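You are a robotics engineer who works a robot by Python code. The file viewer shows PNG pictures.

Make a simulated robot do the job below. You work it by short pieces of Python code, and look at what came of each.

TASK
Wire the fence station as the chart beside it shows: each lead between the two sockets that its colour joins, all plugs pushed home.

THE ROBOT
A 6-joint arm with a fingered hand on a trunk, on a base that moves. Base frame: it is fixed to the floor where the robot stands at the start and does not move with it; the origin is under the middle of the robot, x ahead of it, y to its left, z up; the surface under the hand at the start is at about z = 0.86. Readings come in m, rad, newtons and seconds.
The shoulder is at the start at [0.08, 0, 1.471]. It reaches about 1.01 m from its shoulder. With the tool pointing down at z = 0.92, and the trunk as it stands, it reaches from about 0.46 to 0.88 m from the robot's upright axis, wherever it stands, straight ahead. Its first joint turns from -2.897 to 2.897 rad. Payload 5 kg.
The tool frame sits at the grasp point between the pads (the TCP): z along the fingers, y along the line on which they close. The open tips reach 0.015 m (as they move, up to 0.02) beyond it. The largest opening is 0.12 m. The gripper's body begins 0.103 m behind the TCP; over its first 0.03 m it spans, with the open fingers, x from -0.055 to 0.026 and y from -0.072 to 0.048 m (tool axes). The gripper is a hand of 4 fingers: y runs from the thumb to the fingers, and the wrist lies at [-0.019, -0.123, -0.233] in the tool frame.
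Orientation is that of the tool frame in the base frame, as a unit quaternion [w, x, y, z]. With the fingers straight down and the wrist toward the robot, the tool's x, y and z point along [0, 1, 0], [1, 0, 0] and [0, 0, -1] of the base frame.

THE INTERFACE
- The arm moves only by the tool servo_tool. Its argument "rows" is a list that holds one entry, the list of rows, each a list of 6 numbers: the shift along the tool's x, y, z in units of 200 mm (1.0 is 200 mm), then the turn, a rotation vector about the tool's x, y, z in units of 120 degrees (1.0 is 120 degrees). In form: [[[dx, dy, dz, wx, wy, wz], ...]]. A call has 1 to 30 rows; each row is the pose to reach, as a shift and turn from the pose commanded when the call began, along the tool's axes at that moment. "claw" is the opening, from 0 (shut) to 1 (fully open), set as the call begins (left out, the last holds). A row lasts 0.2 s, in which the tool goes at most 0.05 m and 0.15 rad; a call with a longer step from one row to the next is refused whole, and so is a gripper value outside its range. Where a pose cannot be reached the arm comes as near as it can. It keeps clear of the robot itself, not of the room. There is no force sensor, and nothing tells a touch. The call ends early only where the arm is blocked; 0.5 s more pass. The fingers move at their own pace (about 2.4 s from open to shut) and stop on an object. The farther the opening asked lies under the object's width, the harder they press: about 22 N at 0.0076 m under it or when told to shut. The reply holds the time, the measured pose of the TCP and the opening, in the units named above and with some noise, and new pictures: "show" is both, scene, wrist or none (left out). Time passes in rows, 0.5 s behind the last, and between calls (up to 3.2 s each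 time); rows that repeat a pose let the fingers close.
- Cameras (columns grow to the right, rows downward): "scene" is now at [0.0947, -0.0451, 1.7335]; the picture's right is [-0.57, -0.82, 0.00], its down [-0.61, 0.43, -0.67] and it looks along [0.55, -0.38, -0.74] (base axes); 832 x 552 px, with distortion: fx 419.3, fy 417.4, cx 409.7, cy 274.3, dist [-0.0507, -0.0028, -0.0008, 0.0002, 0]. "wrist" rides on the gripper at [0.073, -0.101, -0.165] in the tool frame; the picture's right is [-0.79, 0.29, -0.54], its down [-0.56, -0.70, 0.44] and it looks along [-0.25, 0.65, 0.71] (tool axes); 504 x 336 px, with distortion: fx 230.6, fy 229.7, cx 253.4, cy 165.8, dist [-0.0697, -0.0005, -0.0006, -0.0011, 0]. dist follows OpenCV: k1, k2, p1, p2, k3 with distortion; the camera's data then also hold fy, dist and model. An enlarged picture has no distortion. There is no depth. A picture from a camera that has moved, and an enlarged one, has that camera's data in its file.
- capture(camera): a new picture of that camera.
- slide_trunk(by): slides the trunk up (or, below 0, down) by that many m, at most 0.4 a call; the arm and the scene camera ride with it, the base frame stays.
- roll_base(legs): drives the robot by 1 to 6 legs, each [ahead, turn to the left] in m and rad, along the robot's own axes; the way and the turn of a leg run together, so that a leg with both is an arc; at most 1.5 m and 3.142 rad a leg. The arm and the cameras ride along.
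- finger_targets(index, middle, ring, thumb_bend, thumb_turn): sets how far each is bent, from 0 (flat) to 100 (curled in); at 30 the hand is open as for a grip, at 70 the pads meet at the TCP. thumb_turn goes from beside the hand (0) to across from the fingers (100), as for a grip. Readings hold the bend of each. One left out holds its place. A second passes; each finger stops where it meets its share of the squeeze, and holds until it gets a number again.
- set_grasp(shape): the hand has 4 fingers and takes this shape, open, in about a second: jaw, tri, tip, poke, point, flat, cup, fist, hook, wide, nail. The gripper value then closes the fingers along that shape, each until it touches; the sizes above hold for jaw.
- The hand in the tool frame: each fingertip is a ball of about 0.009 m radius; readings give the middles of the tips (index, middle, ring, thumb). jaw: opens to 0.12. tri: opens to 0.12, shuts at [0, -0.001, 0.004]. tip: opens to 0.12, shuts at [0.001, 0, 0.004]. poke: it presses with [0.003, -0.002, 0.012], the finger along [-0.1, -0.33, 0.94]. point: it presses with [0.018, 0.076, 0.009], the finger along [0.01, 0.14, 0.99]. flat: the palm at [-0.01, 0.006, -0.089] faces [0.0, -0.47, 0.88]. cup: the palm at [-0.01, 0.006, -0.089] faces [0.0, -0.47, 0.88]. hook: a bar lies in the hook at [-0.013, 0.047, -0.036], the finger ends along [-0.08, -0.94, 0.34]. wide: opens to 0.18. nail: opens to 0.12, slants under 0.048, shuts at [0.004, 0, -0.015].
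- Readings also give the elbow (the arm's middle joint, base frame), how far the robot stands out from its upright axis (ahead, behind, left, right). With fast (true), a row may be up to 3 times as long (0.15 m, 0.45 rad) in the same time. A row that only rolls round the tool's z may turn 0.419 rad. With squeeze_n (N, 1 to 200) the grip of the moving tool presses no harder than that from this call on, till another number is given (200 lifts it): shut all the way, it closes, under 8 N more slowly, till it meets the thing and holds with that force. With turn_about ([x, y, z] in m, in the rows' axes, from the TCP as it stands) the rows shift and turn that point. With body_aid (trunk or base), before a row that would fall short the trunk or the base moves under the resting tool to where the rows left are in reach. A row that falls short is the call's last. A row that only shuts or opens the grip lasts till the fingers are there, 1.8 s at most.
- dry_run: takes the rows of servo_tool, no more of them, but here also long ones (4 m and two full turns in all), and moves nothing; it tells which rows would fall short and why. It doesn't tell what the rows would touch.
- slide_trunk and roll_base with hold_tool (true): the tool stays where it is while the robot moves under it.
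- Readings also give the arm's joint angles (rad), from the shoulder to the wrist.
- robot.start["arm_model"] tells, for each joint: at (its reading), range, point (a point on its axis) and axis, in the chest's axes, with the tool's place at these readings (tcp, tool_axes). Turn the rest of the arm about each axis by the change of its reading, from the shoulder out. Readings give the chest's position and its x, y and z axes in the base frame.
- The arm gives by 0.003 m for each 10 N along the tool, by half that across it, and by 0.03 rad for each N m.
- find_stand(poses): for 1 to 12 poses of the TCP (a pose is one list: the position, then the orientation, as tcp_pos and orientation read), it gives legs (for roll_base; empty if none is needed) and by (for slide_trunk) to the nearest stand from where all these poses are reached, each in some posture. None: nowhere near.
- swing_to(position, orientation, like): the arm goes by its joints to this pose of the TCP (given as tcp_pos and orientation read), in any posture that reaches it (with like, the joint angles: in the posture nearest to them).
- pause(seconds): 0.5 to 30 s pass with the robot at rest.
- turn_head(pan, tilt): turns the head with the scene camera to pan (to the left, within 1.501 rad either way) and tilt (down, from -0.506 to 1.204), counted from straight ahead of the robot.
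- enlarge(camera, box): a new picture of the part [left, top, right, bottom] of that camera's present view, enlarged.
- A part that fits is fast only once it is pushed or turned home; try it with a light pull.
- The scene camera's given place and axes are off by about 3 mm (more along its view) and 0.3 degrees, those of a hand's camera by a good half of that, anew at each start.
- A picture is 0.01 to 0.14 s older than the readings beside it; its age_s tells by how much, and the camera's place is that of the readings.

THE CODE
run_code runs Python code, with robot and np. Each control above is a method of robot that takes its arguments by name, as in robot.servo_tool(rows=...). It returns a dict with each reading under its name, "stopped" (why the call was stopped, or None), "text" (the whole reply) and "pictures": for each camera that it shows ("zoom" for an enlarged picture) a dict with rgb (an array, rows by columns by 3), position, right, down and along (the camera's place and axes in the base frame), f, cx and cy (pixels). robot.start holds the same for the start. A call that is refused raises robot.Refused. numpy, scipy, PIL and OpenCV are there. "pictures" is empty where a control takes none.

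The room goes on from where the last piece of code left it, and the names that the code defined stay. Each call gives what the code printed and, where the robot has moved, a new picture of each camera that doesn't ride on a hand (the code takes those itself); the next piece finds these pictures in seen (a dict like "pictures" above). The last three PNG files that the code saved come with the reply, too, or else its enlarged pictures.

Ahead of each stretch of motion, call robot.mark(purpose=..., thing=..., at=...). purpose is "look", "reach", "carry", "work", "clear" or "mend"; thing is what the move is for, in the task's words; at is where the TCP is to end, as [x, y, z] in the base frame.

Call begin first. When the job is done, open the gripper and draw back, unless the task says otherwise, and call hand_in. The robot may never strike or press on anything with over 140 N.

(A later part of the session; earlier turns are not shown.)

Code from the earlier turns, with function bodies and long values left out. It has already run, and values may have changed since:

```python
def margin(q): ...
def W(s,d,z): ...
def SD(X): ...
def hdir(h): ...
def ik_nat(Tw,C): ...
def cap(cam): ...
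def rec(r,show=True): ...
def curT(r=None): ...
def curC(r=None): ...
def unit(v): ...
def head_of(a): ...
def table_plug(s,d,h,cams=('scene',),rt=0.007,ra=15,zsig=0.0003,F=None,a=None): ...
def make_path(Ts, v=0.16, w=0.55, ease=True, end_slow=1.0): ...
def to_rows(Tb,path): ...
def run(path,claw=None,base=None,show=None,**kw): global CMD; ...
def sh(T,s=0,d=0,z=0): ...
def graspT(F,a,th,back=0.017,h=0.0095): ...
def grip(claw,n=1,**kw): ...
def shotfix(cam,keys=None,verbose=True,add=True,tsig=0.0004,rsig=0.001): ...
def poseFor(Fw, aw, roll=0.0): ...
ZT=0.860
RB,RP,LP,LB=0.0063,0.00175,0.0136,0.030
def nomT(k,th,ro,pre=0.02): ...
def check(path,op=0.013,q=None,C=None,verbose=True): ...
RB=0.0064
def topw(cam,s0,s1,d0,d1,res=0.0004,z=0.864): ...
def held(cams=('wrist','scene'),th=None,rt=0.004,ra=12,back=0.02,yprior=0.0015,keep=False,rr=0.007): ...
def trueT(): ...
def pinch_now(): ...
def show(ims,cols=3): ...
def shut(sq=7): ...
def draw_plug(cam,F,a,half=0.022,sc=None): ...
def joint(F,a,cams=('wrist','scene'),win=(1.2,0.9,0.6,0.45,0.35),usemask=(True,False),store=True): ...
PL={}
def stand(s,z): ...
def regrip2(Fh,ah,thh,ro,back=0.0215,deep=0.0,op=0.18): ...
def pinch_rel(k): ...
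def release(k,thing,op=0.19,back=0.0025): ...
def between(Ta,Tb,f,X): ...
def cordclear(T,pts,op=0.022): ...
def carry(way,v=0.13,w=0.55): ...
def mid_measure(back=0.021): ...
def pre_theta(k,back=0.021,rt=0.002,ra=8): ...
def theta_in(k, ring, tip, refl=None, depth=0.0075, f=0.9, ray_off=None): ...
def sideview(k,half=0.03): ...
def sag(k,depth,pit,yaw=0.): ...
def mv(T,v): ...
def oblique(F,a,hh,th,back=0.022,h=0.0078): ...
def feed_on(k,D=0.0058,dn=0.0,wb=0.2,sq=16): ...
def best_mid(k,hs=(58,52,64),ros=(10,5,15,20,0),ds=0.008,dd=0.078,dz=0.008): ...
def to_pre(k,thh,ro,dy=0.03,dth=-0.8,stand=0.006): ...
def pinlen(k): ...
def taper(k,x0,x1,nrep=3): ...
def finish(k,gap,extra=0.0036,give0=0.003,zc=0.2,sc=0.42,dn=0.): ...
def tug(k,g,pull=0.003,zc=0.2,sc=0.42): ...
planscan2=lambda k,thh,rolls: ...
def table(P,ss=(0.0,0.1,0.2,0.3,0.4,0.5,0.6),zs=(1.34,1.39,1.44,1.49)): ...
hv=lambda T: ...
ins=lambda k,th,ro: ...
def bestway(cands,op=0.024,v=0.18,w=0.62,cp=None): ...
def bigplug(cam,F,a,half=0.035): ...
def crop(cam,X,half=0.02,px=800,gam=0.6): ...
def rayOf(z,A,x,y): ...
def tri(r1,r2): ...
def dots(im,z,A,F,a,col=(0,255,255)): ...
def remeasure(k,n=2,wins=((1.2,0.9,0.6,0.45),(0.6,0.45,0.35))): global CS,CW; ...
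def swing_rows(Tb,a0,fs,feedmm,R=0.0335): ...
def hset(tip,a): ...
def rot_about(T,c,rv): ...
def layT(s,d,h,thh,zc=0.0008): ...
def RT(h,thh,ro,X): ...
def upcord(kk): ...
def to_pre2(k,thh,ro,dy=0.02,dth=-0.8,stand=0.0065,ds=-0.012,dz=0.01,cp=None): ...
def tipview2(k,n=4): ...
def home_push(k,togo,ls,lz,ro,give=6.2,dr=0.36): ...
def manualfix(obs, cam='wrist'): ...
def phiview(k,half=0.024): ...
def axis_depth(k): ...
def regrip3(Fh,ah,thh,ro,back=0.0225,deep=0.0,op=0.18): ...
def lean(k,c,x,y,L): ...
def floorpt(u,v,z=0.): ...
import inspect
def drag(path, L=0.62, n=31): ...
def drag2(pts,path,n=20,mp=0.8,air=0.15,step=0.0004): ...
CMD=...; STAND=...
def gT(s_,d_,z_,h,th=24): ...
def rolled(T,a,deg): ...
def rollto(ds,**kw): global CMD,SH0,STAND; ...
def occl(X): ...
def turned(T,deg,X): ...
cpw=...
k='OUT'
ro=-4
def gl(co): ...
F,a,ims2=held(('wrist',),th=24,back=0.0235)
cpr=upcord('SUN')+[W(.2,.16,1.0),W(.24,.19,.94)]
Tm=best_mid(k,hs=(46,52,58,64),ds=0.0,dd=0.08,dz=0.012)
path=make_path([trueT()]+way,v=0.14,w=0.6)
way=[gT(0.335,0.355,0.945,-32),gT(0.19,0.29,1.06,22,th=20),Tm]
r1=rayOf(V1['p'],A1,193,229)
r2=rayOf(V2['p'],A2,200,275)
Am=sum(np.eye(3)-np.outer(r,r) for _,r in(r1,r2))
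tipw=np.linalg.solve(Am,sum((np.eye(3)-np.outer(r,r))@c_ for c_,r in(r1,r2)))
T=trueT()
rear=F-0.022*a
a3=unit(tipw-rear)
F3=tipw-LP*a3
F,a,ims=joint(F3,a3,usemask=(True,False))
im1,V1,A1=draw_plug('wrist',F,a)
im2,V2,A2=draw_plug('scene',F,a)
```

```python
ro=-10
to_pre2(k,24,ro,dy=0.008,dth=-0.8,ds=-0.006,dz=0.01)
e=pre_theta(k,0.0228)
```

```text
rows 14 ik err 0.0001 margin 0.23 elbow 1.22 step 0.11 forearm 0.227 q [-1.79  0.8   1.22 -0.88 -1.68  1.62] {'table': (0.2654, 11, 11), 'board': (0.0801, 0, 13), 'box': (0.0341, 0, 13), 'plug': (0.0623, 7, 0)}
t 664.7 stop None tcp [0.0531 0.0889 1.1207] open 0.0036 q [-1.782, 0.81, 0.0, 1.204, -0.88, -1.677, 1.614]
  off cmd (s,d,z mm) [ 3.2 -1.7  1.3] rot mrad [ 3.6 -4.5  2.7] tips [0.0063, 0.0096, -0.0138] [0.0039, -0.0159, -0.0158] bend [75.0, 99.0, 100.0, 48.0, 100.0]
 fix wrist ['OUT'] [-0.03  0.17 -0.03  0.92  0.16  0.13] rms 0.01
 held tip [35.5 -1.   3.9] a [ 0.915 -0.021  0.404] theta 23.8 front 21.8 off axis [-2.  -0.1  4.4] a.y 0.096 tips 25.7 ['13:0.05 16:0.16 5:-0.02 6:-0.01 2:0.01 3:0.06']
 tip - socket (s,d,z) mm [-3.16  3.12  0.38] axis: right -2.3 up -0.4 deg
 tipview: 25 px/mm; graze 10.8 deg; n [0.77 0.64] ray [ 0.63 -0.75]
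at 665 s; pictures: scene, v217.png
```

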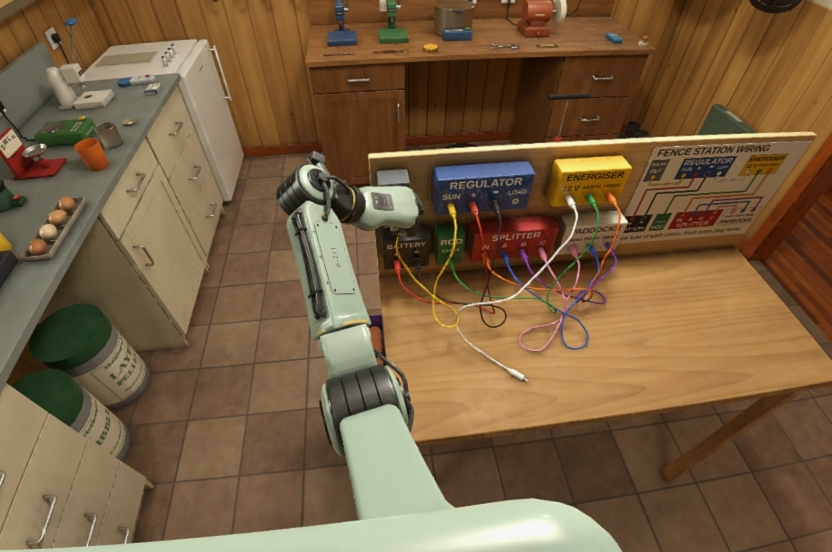

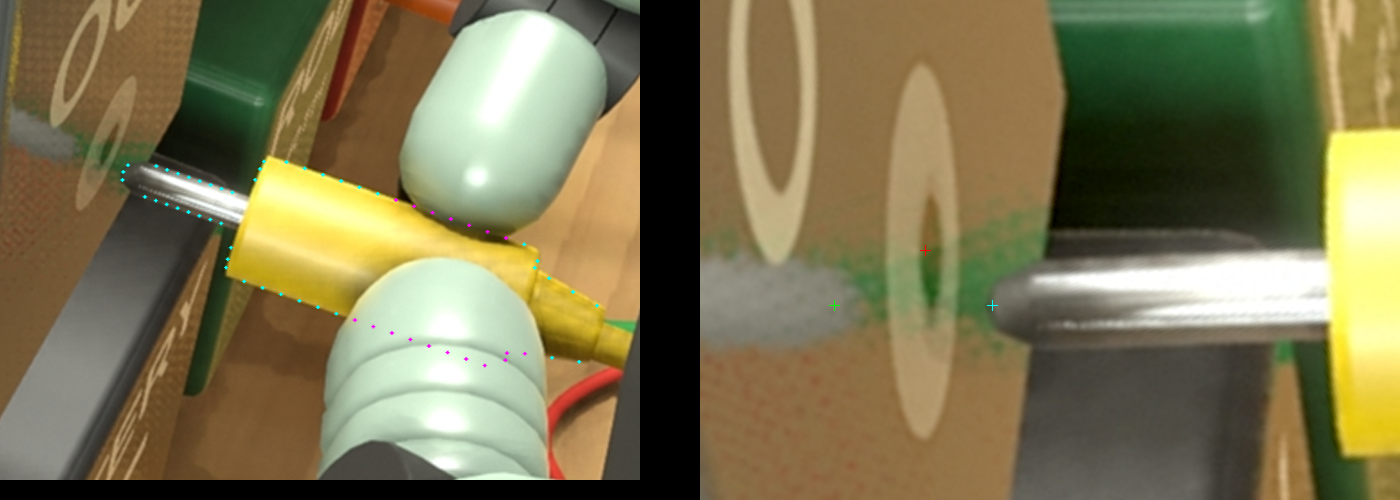

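```python
theta_in(k,(223,251),(292,306),ray_off=-0.0017,depth=0.0030,f=0.6)
print(pinch_now()[2],np.round(pinch_rel(k)*1e3,1));show([sideview(k)],1)
```

```text
lateral -2.20 along ray -1.70 gap 3.08
rows 5 ik err 0.0000 margin 0.32 elbow 1.17 step 0.02 forearm 0.268 q [-1.79  0.82  1.17 -0.89 -1.68  1.65] {'table': (0.2653, 11, 0), 'board': (0.0743, 0, 4), 'box': (0.0283, 0, 4), 'plug': (0.0682, 3, 4)}
t 666.1 stop None tcp [0.0545 0.0838 1.1199] open 0.0035 q [-1.782, 0.827, 0.0, 1.162, -0.887, -1.672, 1.649]
  off cmd (s,d,z mm) [ 2.7 -0.8  0.5] rot mrad [1.6 0.6 0.9] tips [0.0063, 0.0096, -0.0138] [0.0039, -0.0159, -0.0158] bend [75.0, 99.0, 100.0, 48.0, 100.0]
0.02569065978132909 [ 0.3 36.6  6.2]
at 666 s; pictures: scene, v218.png
```

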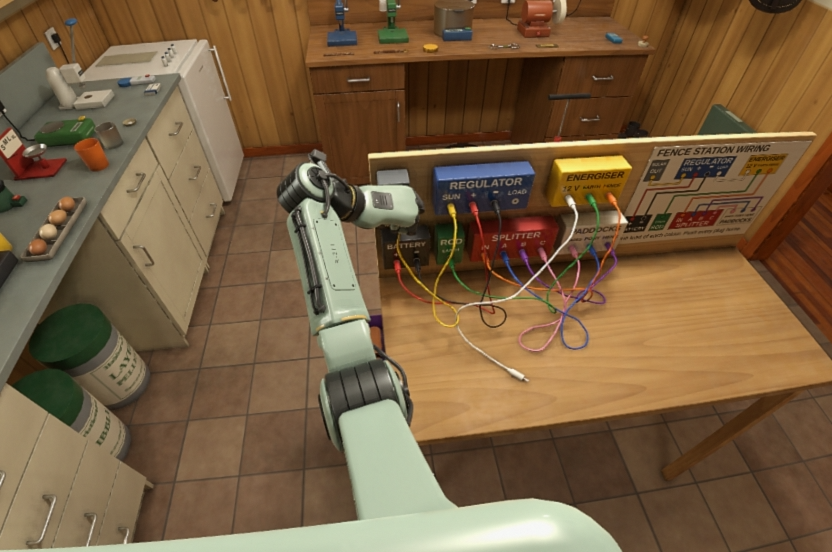

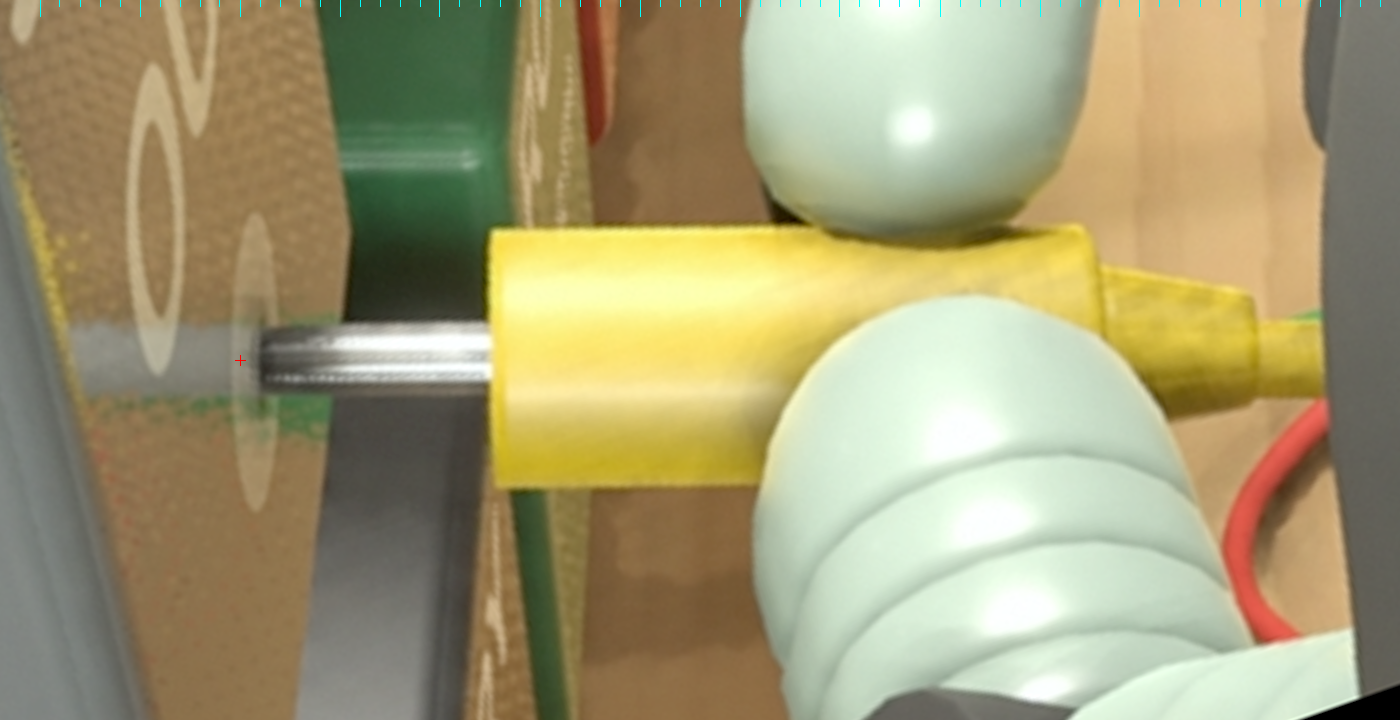

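```python
feed_on(k,0.0068,0.0,wb=0,sq=13)
print(pinch_now()[2],np.round(pinch_rel(k)*1e3,1));show([sideview(k)],1)
```

```text
t 667.6 stop None tcp [0.0547 0.0773 1.1202] open 0.0035 q [-1.78, 0.845, 0.0, 1.131, -0.885, -1.658, 1.662]
  off cmd (s,d,z mm) [ 2.9 -0.5  0.8] rot mrad [ 2.2  2.7 -0.8] tips [0.0062, 0.009, -0.014] [0.0037, -0.0152, -0.0163] bend [75.0, 100.0, 100.0, 48.0, 100.0]
0.02443726662292655 [ 0.8 29.8  6.1]
at 668 s; pictures: scene, v219.png
```

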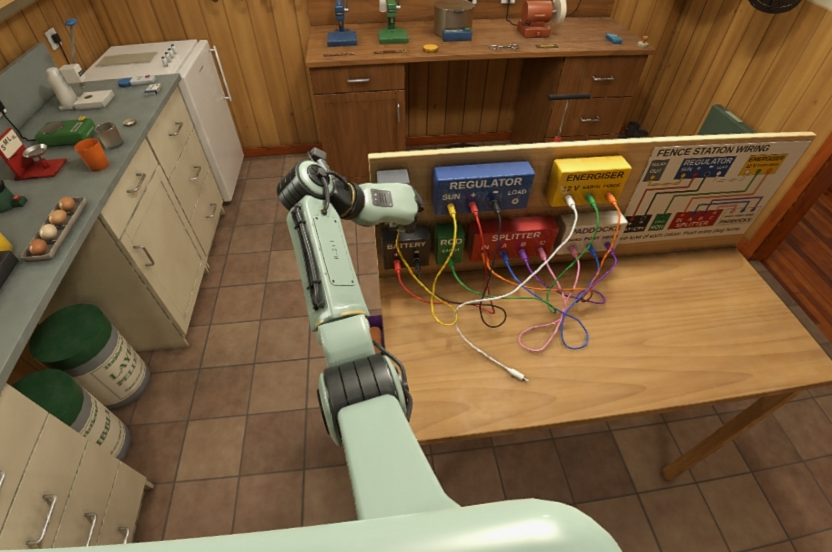

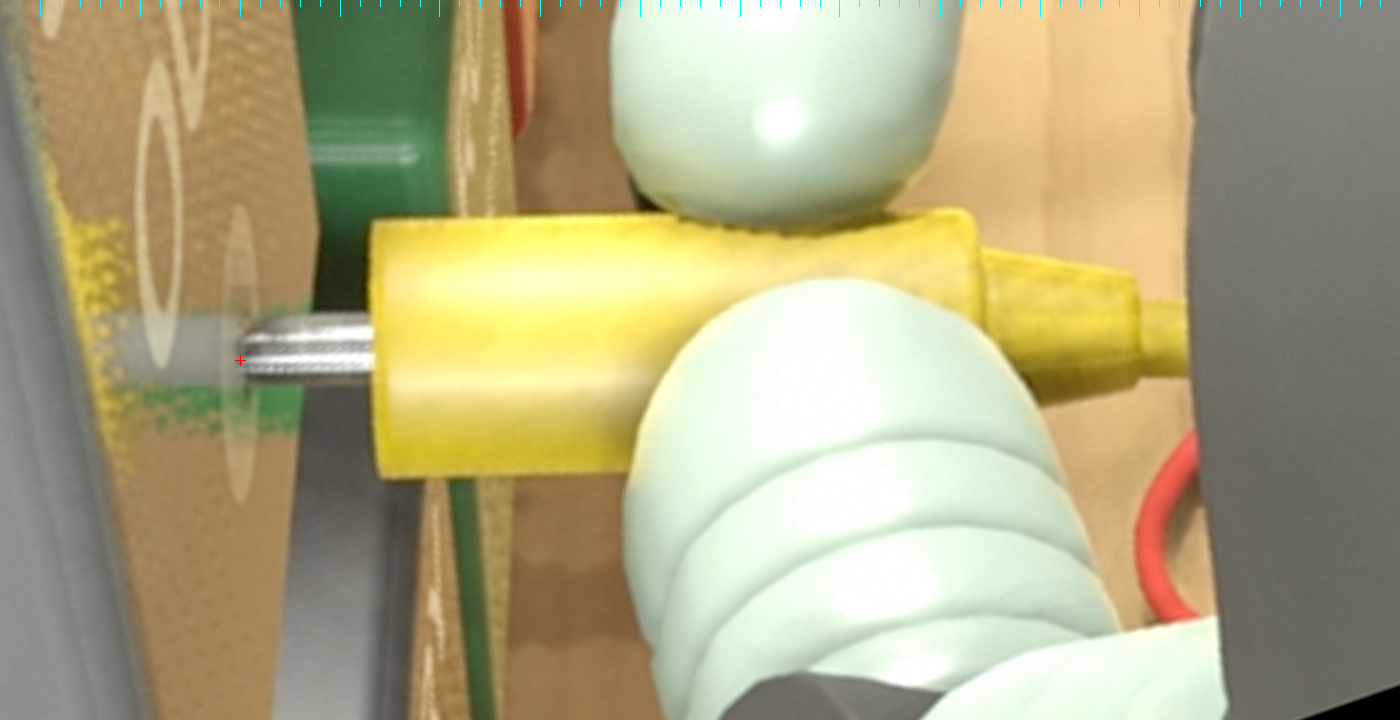

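```python
regrip2(*sag(k,0.0068,2.8),25,ro,back=0.039,deep=-0.0018,op=0.16)
print(np.round(pinch_rel(k)*1e3,1));show([sideview(k)],1)
```

```text
rows 3 ik err 0.0001 margin 0.34 elbow 1.15 step 0.03 forearm 0.264 q [-1.79  0.79  1.21 -0.89 -1.67  1.65] {'table': (0.2584, 11, 2), 'board': (0.0714, 0, 0), 'box': (0.0254, 0, 0), 'plug': (0.0654, 3, 0)}
t 670.1 stop None tcp [0.0528 0.0921 1.1154] open 0.0211 q [-1.787, 0.785, 0.0, 1.223, -0.89, -1.669, 1.648]
  off cmd (s,d,z mm) [3.2 0.1 1.7] rot mrad [0.5 4.2 0. ] tips [0.0038, 0.0202, -0.0149] [0.0026, -0.0192, -0.0157] bend [72.0, 93.0, 95.0, 48.0, 100.0]
 pinch [-0.6 44.5 -1.1] goal [-0.3 45.8 -0.5]
[-0.6 44.5 -1.1]
at 670 s; pictures: scene, v220.png
```

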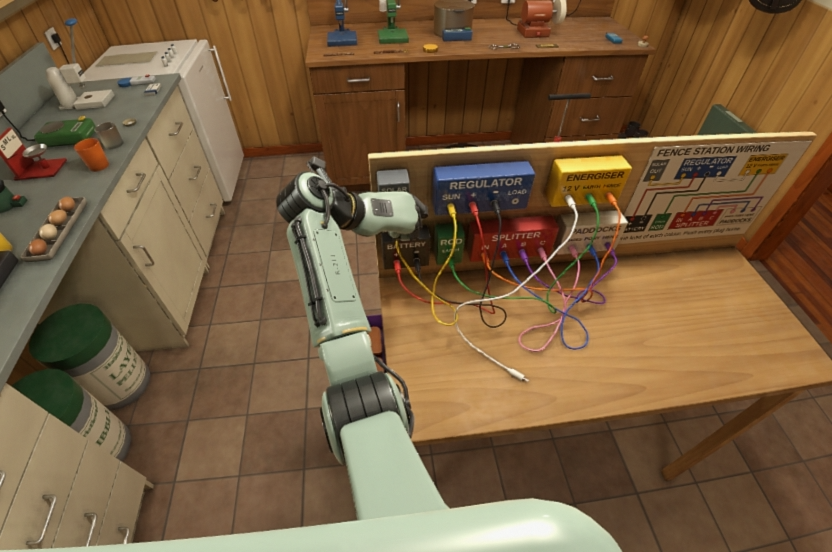

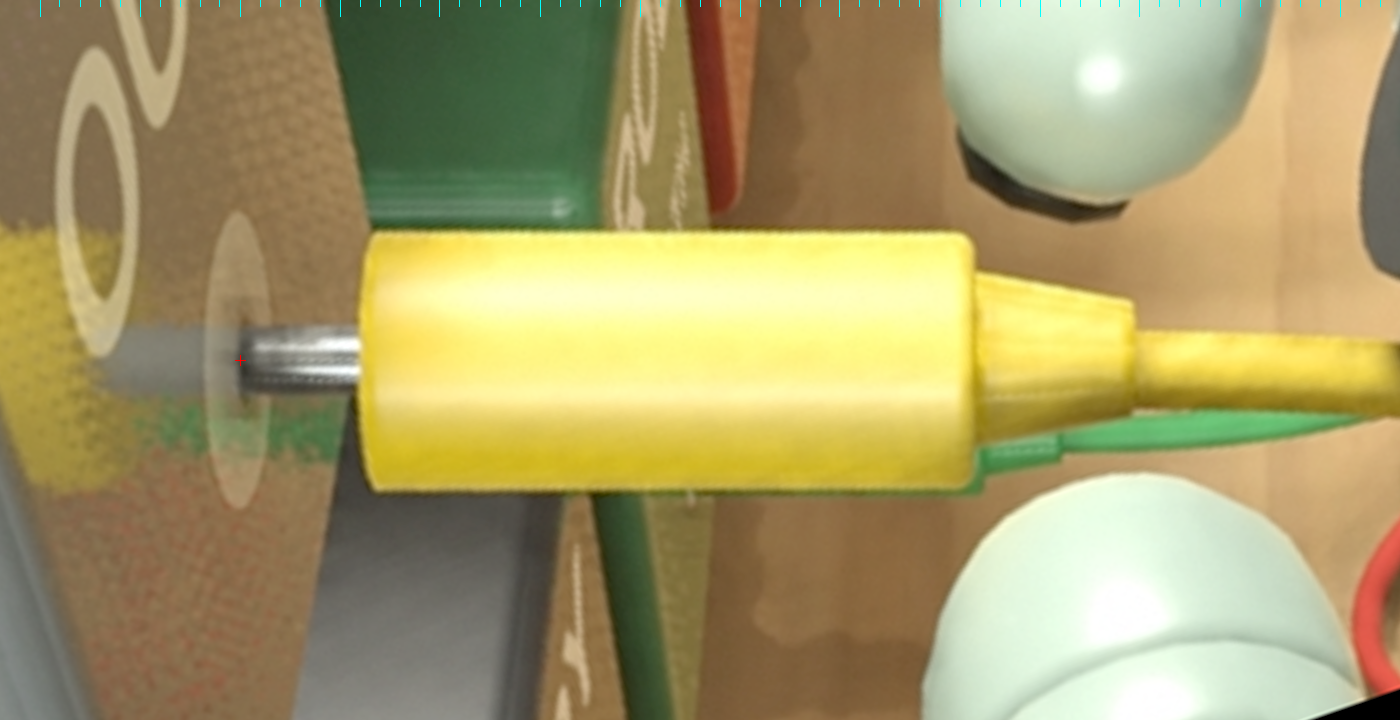

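```python
run([sh(CMD,s=0.0013,d=0.0001,z=0.0010)]*3,base=CMD,claw=0.0,squeeze_n=12)
print(pinch_now()[2],np.round(pinch_rel(k)*1e3,1))
show([sideview(k)],1)
```

```text
t 671.2 stop None tcp [0.0545 0.0928 1.1156] open 0.0009 q [-1.785, 0.785, 0.0, 1.223, -0.89, -1.67, 1.644]
  off cmd (s,d,z mm) [3.6 0.7 0.9] rot mrad [0.1 1.6 1.6] tips [0.0048, 0.0087, -0.0144] [0.0034, -0.014, -0.0153] bend [75.0, 93.0, 95.0, 50.0, 100.0]
0.02276093143964016 [ 1.1 44.6 -0.1]
at 671 s; pictures: scene, v221.png
```

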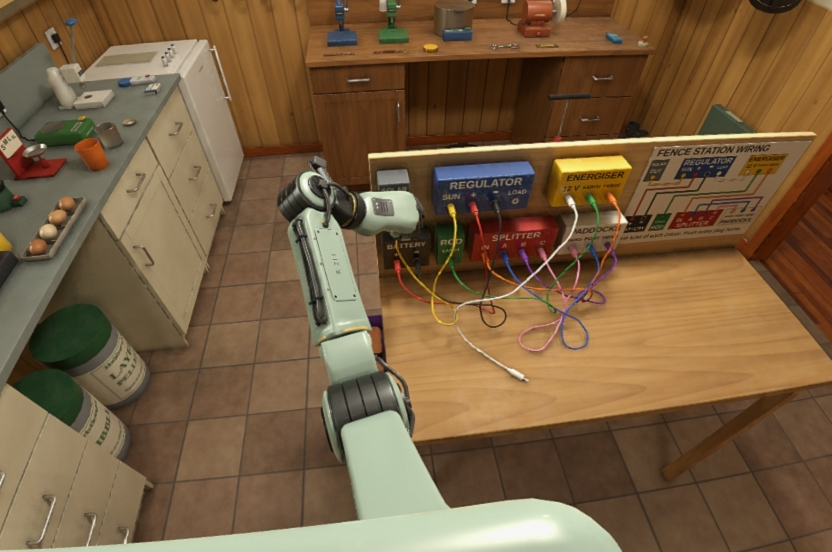

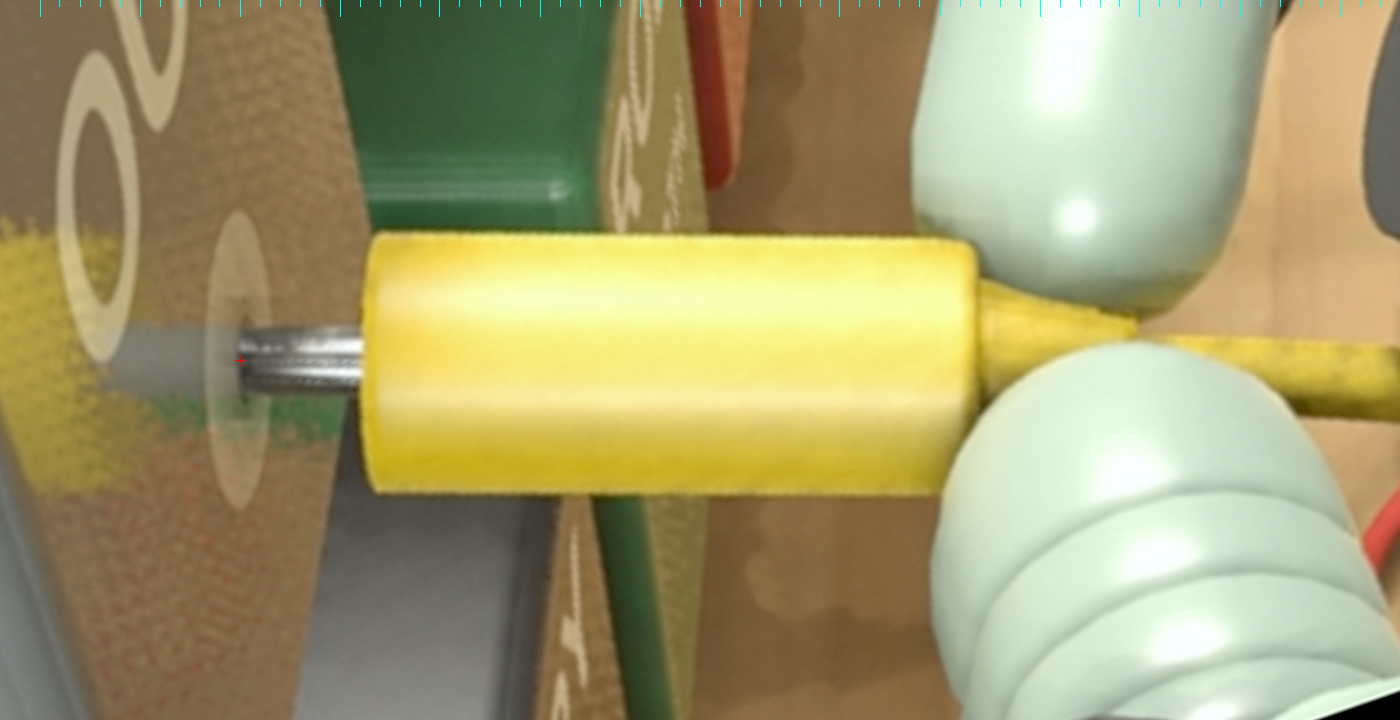

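```python
home_push(k,7.8,-0.6,0.9,ro,give=7)
show([sideview(k)],1)
```

```text
t 672.6 stop None tcp [0.0538 0.0843 1.1158] open 0.0016 q [-1.785, 0.82, 0.0, 1.154, -0.89, -1.651, 1.676]
  off cmd (s,d,z mm) [5.9 7.  1.1] rot mrad [ 0.6 -1.2  7.6] tips [0.0051, 0.0089, -0.0141] [0.0022, -0.0127, -0.0176] bend [75.0, 100.0, 100.0, 50.0, 100.0]
0.02207306050369998 [-0.  36.8 -0.4]
at 673 s; pictures: scene, v222.png
```

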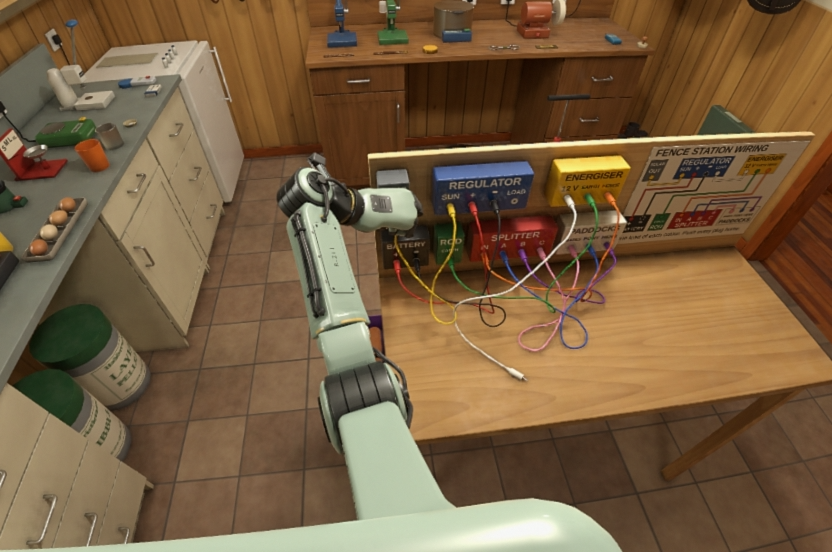

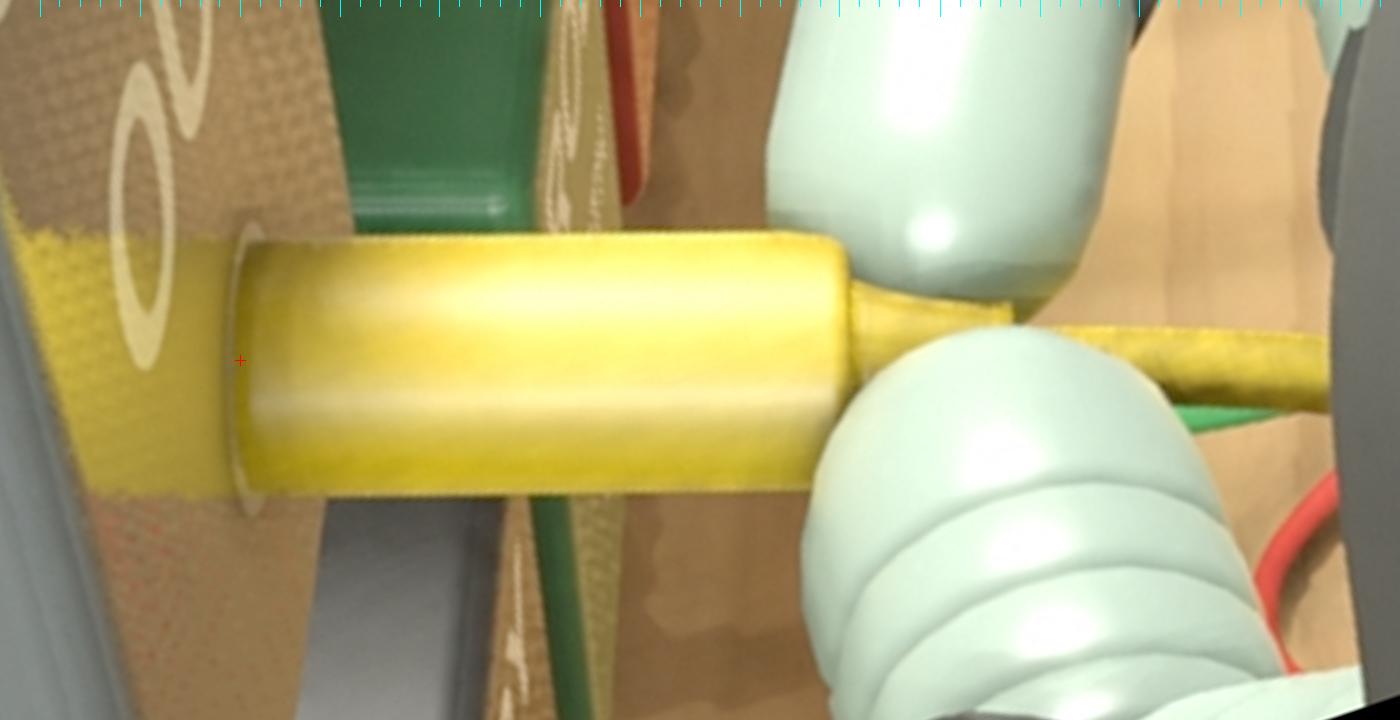

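```python
tug(k,0.007,sc=0.35)
show([sideview(k)],1)
shotfix('scene',add=False,verbose=False)
c1=crop('scene',W(0.22,0.25,0.92),0.13,px=900,gam=0.85)
show([c1[0],topw('scene',0.05,0.45,0.08,0.46,res=0.00042)],2)
F,a,_=table_plug(0.287,0.326,-138,rt=0.01);PL['W2']=(F,a)
```

```text
t 673.6 stop None tcp [0.0538 0.0866 1.1153] open 0.0014 q [-1.784, 0.805, 0.0, 1.19, -0.888, -1.662, 1.655]
  off cmd (s,d,z mm) [ 3.5 -0.7 -0.8] rot mrad [ 0.2 -2.1 -0.8] tips [0.0042, 0.0086, -0.015] [0.0031, -0.0124, -0.0168] bend [75.0, 100.0, 100.0, 50.0, 100.0]
 pinch [-0.5 37.5  2.2]
plug mid [0.2849 0.3268 0.8664] head -132.7 pitch -0.4 score 20.6 ['28:0.15 9:-0.05 3:0.22 6:-0.11 2:-0.20 1:-0.18']
at 674 s; pictures: scene, v223.png, v224.png
```

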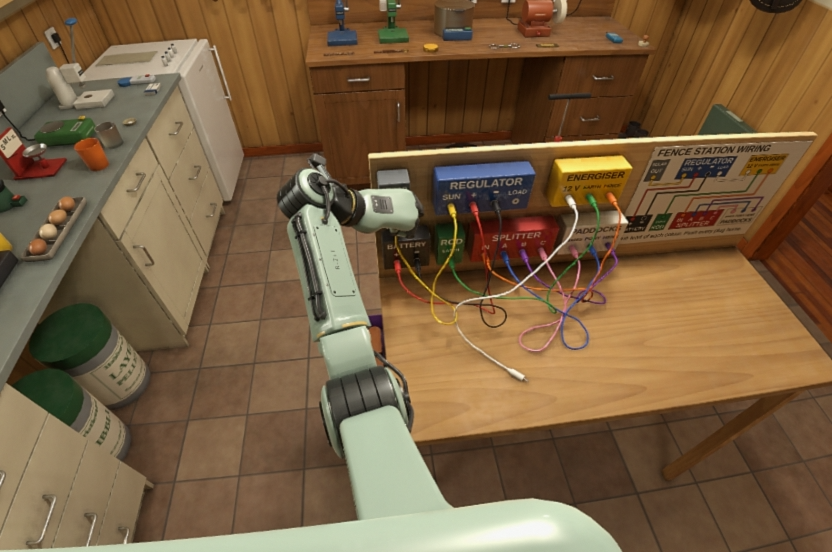

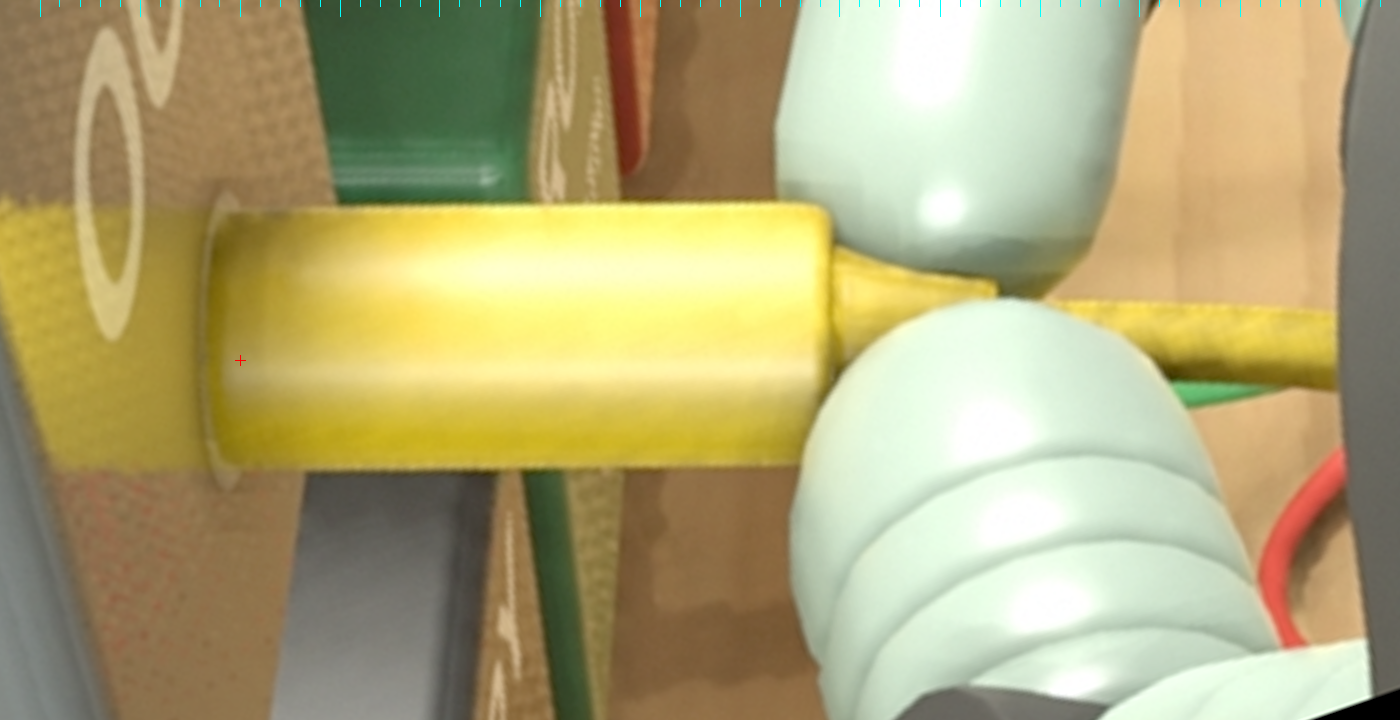

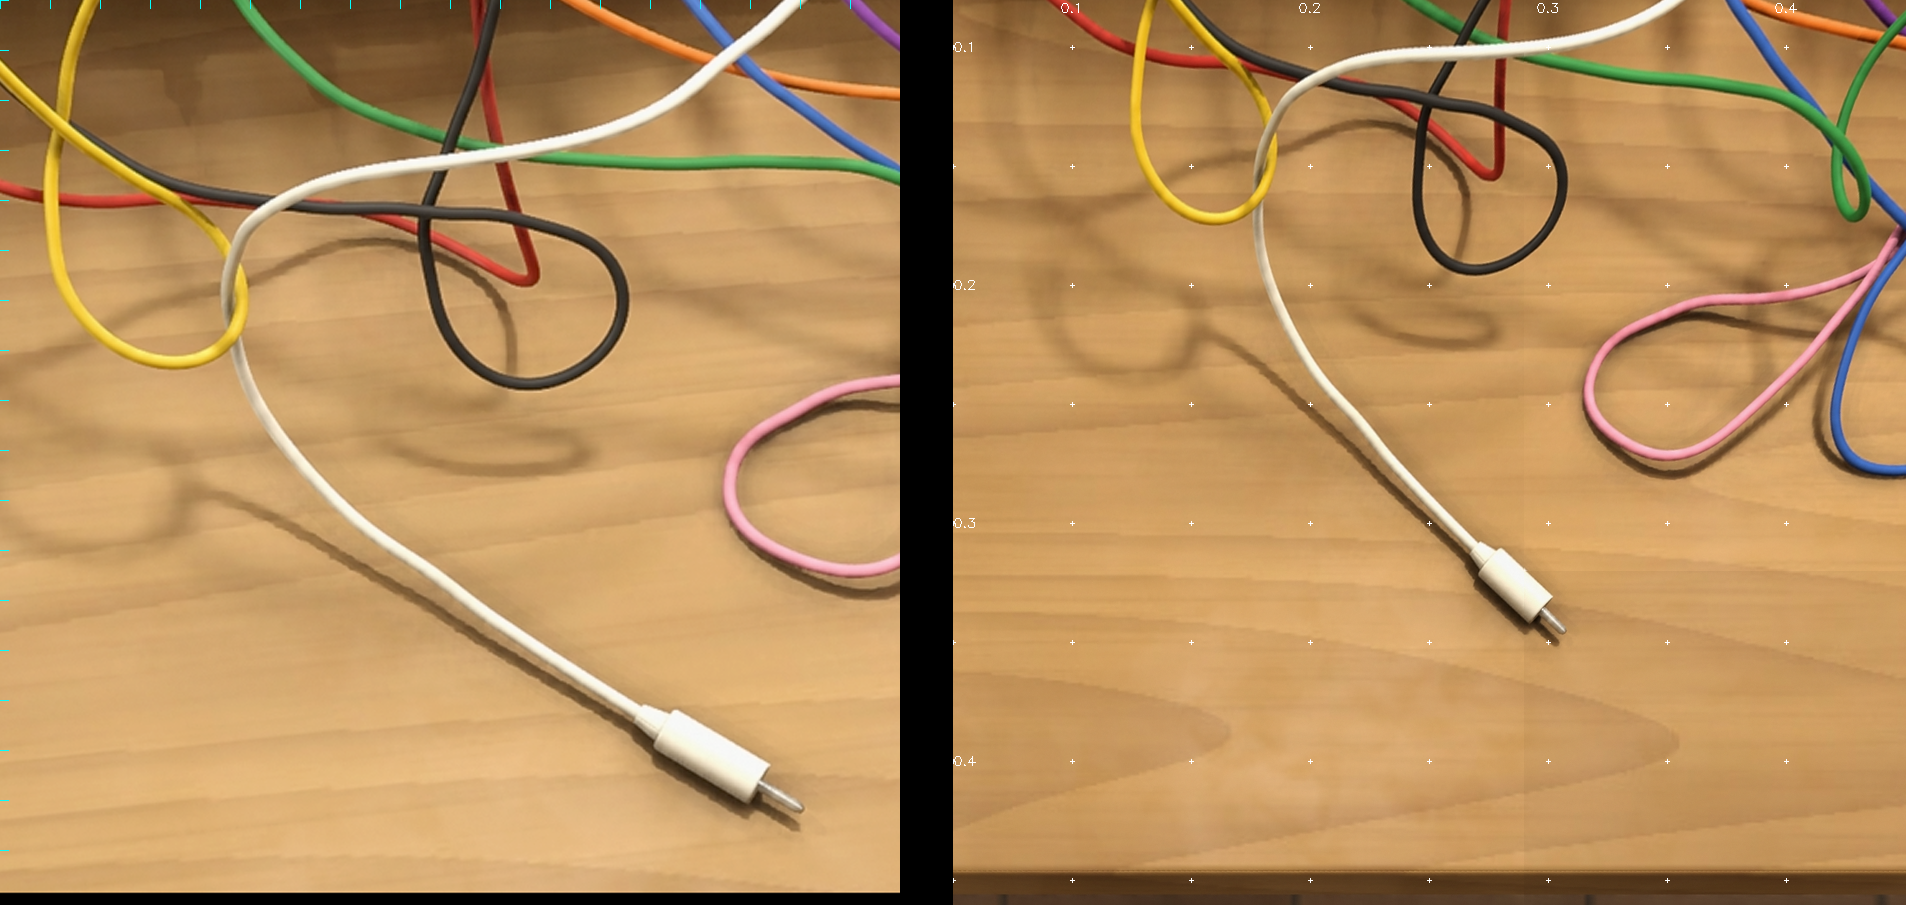

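```python
F,a=PL['W2']
table({'W2 %d'%h:hv(oblique(F,a,h,24,0.0235)) for h in(195,205,212,220,227)}|{'LOAD':ins('LOAD',22,18),'LOAD14':ins('LOAD',22,14)},ss=(0.45,0.5,0.55,0.6,0.65,0.7,0.75),zs=(1.40,1.445,1.49,1.53))
planscan2('LOAD',22,(12,15,18,21))
```

```text
W2 195           4  12   .   .   .   .   . |   .   .   .   .   .   .   . |   .   .   .   .   .   .   . |   .   .   .   .   .   .   .
W2 205           .   .   .   .   .   .   . |   .   .   .   .   .   .   . |   .   .   .   .   .   .   . |   .   .   .   .   .   .   .
W2 212           .   .   .   .   .   .   . |   .   .   .   .   .   .   . |   .   .   .   .   .   .   . |   .   .   .   .   .   .   .
W2 220           .   .   .   .   .   .   . |   .   .   .   .   .   .   . |   .   .   .   .   .   .   . |   .   .   .   .   .   .   .
W2 227           .   .   .   .   .   .   . |   .   .   .   .   .   .   . |   .   .   .   .   .   .   . |   .   .   .   .   .   .   .
LOAD             9  11  14  21   .   .   . |  16  18  22  28   .   .   . |  25  26  30  18   .   .   . |  33  35  37   .   .   .   .
LOAD14          10  11  15  22   .   .   . |  17  19  22  17   .   .   . |  25  27  31   .   .   .   . |  33  35  27   .   .   .   .
22 12 cam [0.239 0.062 1.325] {'table': (0.2577, 2), 'board': (0.0562, 0), 'box': (0.0102, 0), 'plug': (0.0008, 11)} 0.49 0.42
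22 15 cam [0.249 0.062 1.329] {'table': (0.2558, 2), 'board': (0.0562, 0), 'box': (0.0102, 0), 'plug': (0.0033, 11)} 0.48 0.40
22 18 cam [0.26  0.062 1.332] {'table': (0.2539, 2), 'board': (0.0562, 0), 'box': (0.0102, 0), 'plug': (0.0058, 11)} 0.47 0.39
22 21 cam [0.27  0.062 1.334] {'table': (0.252, 2), 'board': (0.0562, 0), 'box': (0.0102, 0), 'plug': (0.0082, 11)} 0.46 0.38
at 674 s; pictures: none, as the robot has not moved
```

```python
print(robot.start['arm_model']['range'])
table({'W2 %d'%h:hv(oblique(F,a,h,22,0.0235)) for h in(195,205,212,220,227)},ss=(0.5,0.55,0.6,0.65,0.7,0.75,0.8),zs=(1.20,1.25,1.30,1.35))
for h,s_,z_ in((195,0.5,1.40),(205,0.55,1.33),(212,0.6,1.28)):
    q=ik_nat(oblique(F,a,h,22,0.0235),stand(s_,z_));print(h,None if q is None else np.round(q,2))
P_={}
for (s_,d_) in((0.17,0.38),(0.12,0.38)):
    for h in(170,185,200):
        a_=hdir(h);F_=W(s_,d_,ZT+RB)+0.015*a_
        for th in(150,165): P_['%.2f p%d %d'%(s_,h,th)]=hv(graspT(F_,a_,th,0.025,0.0078))
        P_['%.2f t%d'%(s_,h)]=hv(graspT(F_,a_,24,0.0235,0.0078))
P_['W2phi150']=hv(graspT(F,a,150,0.025,0.0078));P_['W2phi165']=hv(graspT(F,a,165,0.025,0.0078))
table(P_,ss=(0.034,0.1,0.2,0.3,0.4),zs=(1.445,1.5))
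```

```text
[[-2.86234, 2.86234], [-1.15192, 2.16421], [0.0, 0.0], [0.03491, 2.56563], [-2.86234, 2.86234], [-2.00713, 2.00713], [-3.00197, 3.00197]]
W2 195           .   .   .   .   9   .   . |   .   .   .   6  15   .   . |   .   .   5  16   .   .   . |   .   7  16   .   .   .   .
W2 205           .   .   .   .   .   .   . |   .   .   .   5   .   .   . |   .   .   3   .   .   .   . |   .   5   .   .   .   .   .
W2 212           .   .   .   .   .   .   . |   .   .   .   .   .   .   . |   .   .   .   .   .   .   . |   .   .   .   .   .   .   .
W2 220           .   .   .   .   .   .   . |   .   .   .   .   .   .   . |   .   .   .   .   .   .   . |   .   .   .   .   .   .   .
W2 227           .   .   .   .   .   .   . |   .   .   .   .   .   .   . |   .   .   .   .   .   .   . |   .   .   .   .   .   .   .
195 [-1.77  0.82  0.    0.59  0.64 -1.79 -1.48]
205 [-1.87  0.93  0.    0.59  0.63 -1.91 -1.48]
212 [-1.96  1.11  0.    0.35  0.61 -1.89 -1.54]
0.17 p170 150    .   .   .   .   . |   1   .   .   .   .
0.17 p170 165    .   .   .   .   . |   9   2   .   .   1
0.17 t170        .   .   2  12  25 |   .  12  15  25  38
0.17 p185 150    .   .   .   .   . |  10   2   .   .   .
0.17 p185 165    8   0   .   .   . |  20  12   3   .   2
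0.17 t185        .   .   .   3  16 |   .   .  10  18  25
0.17 p200 150   10   1   .   .   . |  21  13   3   0   .
0.17 p200 165   22  13   2   .   . |  34  25  14   7   7
0.17 t200        .   .   .   .  11 |   .   .   .   .   .
0.12 p170 150    .   .   .   .   . |   .   .   .   .   .
0.12 p170 165    .   .   .   .   . |   3   .   .   .   .
0.12 t170        .   .   7  19  33 |  12  13  20  31  46
0.12 p185 150    .   .   .   .   . |   4   .   .   .   .
0.12 p185 165    2   .   .   .   . |  14   7   .   .   .
0.12 t185        .   .   .  10  24 |   .   8  13  24   3
0.12 p200 150    3   .   .   .   . |  15   7   0   2   .
0.12 p200 165   15   7   .   .   . |  27  19  10   6  12
0.12 t200        .   .   .   3   9 |   .   .   .   .   .
W2phi150        58  49  35  23  15 |  70  60  46  34  26
W2phi165        65  57  45  34  25 |  79  71  58  46  37
at 674 s; pictures: none, as the robot has not moved
```

```python
T0_,T1_=release(k,'yellow lead',op=0.17,back=0.0015)
F,a=PL['W2'];TH=172
Th=sh(graspT(F,a,TH,0.02,0.0078),z=0.033)
cpy=upcord('OUT')+upcord('SUN')+[W(.09,.16,.99),W(.13,.19,.94),W(.17,.21,.92),W(.14,.22,.92),W(.18,.17,.95),W(.26,.17,.95),W(.33,.16,.99),W(.26,.22,.91),W(.19,.25,.885)]
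c=[[T0_,T1_,between(T1_,Th,f,W(s_,d_,z_)),Th] for f,s_,d_,z_ in((0.3,0.08,0.21,1.12),(0.2,0.07,0.2,1.13),(0.4,0.12,0.25,1.08),(0.5,0.15,0.28,1.06))]
o=bestway(c,cp=cpy);i=2 if o[2][0]>0.12 and o[2][2]>0.015 else 0
path=make_path(c[i],v=0.18,w=0.62);ok,q=check(path,0.024)
print(i,robot.dry_run(rows=[to_rows(T0_,path[:30])])['text'][:60])
if ok and o[i][2]>0.004:
    robot.mark(purpose='reach',thing='white lead',at=Th[:3,3].tolist());run(path,base=T0_,claw=0.195)
    shotfix('scene',add=False);shotfix('wrist',add=False,tsig=0.001)
    F2,a2,ims=table_plug(0,0,0,cams=('wrist',),rt=0.004,ra=8,F=F,a=a);show(ims+[cap('wrist')['rgb']],2)
```

```text
t 674.8 stop None tcp [0.0545 0.0871 1.1159] open 0.0213 q [-1.784, 0.805, 0.0, 1.192, -0.888, -1.662, 1.655]
  off cmd (s,d,z mm) [ 4.2  1.3 -0.2] rot mrad [-0.3  1.4  3.5] tips [0.0041, 0.0207, -0.0149] [0.0028, -0.0205, -0.0172] bend [72.0, 93.0, 95.0, 48.0, 100.0]
[(np.float64(0.171), 17, np.float64(0.035)), (np.float64(0.159), 17, np.float64(0.037)), (np.float64(0.208), 17, np.float64(0.032)), (np.float64(0.21), 17, np.float64(0.032))]
rows 17 ik err 0.0001 margin 0.21 elbow 1.21 step 0.15 forearm 0.176 q [-1.21  0.19  1.69 -0.35 -1.32  0.33] {'table': (0.0359, 2, 16), 'board': (0.0784, 0, 0), 'box': (0.0324, 0, 0), 'plug': (0.008, 0, 0)}
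2 every row is in reach
fingertips at the last pose, as now be
t 678.6 stop None tcp [0.2885 0.3289 0.8841] open 0.0239 q [-1.208, 0.197, 0.0, 1.679, -0.349, -1.316, 0.332]
  off cmd (s,d,z mm) [ 3.9  1.  -0.9] rot mrad [ 2.3 -0.3  5.1] tips [0.0041, 0.0208, -0.0157] [0.003, -0.0214, -0.0169] bend [72.0, 93.0, 95.0, 48.0, 100.0]
 fix scene ['LOAD'] [ 0.13 -0.01 -0.03 -0.   -0.02 -0.  ] rms 0.00
 fix wrist [] [0. 0. 0. 0. 0. 0.] rms 0.00
plug mid [0.2854 0.3271 0.8668] head -132.9 pitch 0.0 score 11.5 ['21:0.15 2:-0.10 2:0.15 1:0.25 4:0.02 0:0.00']
at 679 s; pictures: scene, v225.png
```

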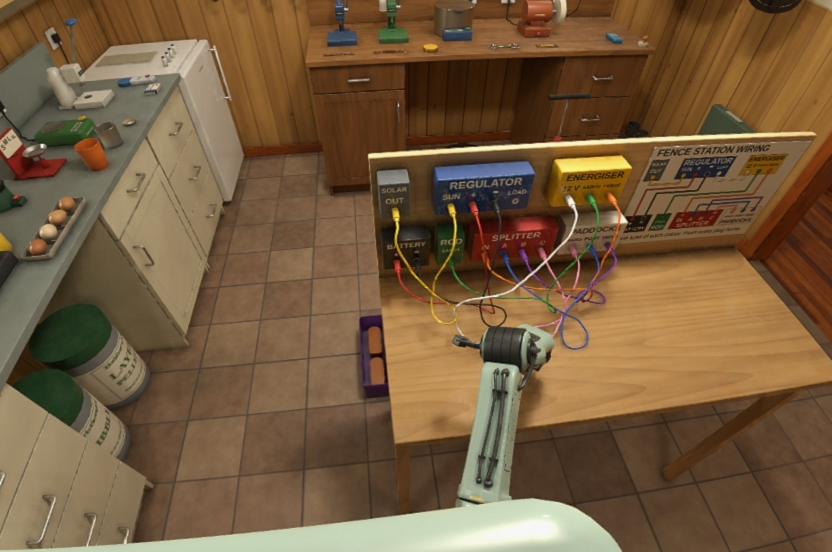

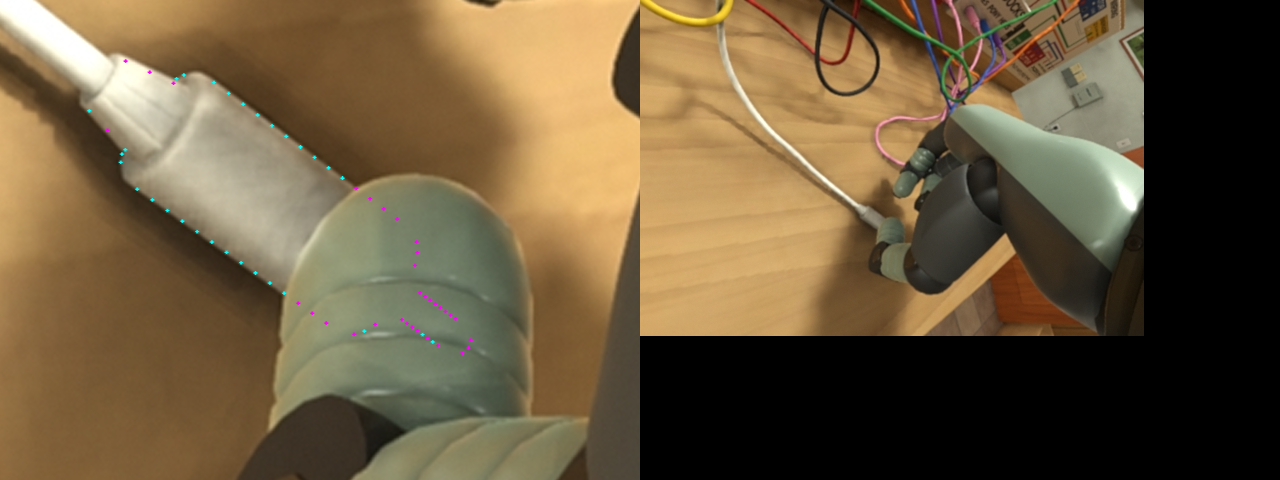

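```python
Tg=rolled(graspT(F2,a2,TH,0.02,0.0078),a2,2.0);h0=head_of(a2);z0=ZT+0.0112
def wayW(T,he): return [turned(T,-2,W(0.272,0.332,z0+0.006)),turned(T,(he-h0)*0.5,W(0.21,0.358,z0+0.008)),turned(T,he-h0+1,W(0.142,0.362,z0+0.006)),turned(T,he-h0,W(0.134,0.362,z0+0.0005))]
for he in(-172,-168,-164,-160):
    ok,q=check(make_path([trueT(),Tg]+wayW(Tg,he),v=0.1),0.008,verbose=False);print(he,ok,margin(q))
    if margin(q)>0.13: break
print([float(round(cordclear(T_,cpy[:-1],0.008),3)) for T_ in wayW(Tg,he)])
T=trueT();run(make_path([T,Tg],v=0.09,end_slow=1.3),base=T);shut(7);print('tips',pinch_now()[2])
T=trueT();way=wayW(T,he);path=make_path([T]+way,v=0.11,w=0.6);ok,q=check(path,0.008)
if ok and 0.024<pinch_now()[2]<0.0305:
    robot.mark(purpose='carry',thing='white lead',at=way[-1][:3,3].tolist());run(path,base=T,claw=0,squeeze_n=9);print(pinch_now()[2])
    grip(0.195)
    r=robot.slide_trunk(by=0.045);rec(r);STAND+=1;CMD=curT();SH0=SD(curC()[:3,:3]@[0.08,0,0]+curC()[:3,3]);print(SH0,r['stopped'])
    shotfix('scene',add=False)
    show([topw('wrist',0.03,0.28,0.2,0.45,res=0.0003),topw('scene',0.0,0.4,0.08,0.45,res=0.00045)],2)
```

```text
-172 True 0.212159387153235
[0.068, 0.095, 0.106, 0.104]
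t 679.7 stop None tcp [0.2878 0.3276 0.8553] open 0.024 q [-1.215, 0.168, 0.0, 1.616, -0.374, -1.199, 0.375]
  off cmd (s,d,z mm) [ 2.3 -0.2  3.3] rot mrad [-0.   1.2 -6.9] tips [0.0041, 0.0208, -0.0157] [0.003, -0.0214, -0.0169] bend [72.0, 93.0, 95.0, 48.0, 100.0]
t 680.8 stop None tcp [0.2877 0.3264 0.8553] open 0.0077 q [-1.215, 0.168, 0.0, 1.618, -0.372, -1.197, 0.375]
  tips [0.0052, 0.012, -0.0149] [0.0028, -0.0155, -0.0168] bend [74.0, 93.0, 95.0, 48.0, 100.0]
tips 0.02766983917553552
rows 11 ik err 0.0001 margin 0.22 elbow 1.58 step 0.13 forearm 0.149 q [-1.64  0.2   1.58 -0.71 -1.79  1.3 ] {'table': (0.0078, 2, 10), 'board': (0.2662, 18, 10), 'box': (0.2205, 18, 10), 'plug': (0.1886, 4, 0)}
t 683.3 stop None tcp [0.1373 0.3654 0.855 ] open 0.0071 q [-1.635, 0.206, 0.0, 1.564, -0.716, -1.784, 1.295]
  off cmd (s,d,z mm) [ 3.  -2.1 -0.9] rot mrad [-7.9 -3.8 -1.3] tips [0.0065, 0.011, -0.0153] [0.003, -0.0138, -0.017] bend [75.0, 100.0, 100.0, 48.0, 100.0]
0.025103386225766435
t 684.8 stop None tcp [0.137  0.3654 0.8547] open 0.0275 q [-1.635, 0.206, 0.0, 1.564, -0.712, -1.782, 1.293]
  tips [0.0043, 0.0226, -0.0147] [0.0032, -0.0224, -0.0172] bend [72.0, 94.0, 96.0, 48.0, 100.0]
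t 685.7 stop None tcp [0.1366 0.3669 0.899 ] open 0.0236 q [-1.635, 0.206, 0.0, 1.566, -0.712, -1.784, 1.293]
[0.0349 0.8332 1.4881] None
 fix scene ['LOAD'] [ 0.21  0.09 -0.04  0.01 -0.03 -0.01] rms 0.00
at 686 s; pictures: scene, v226.png
```

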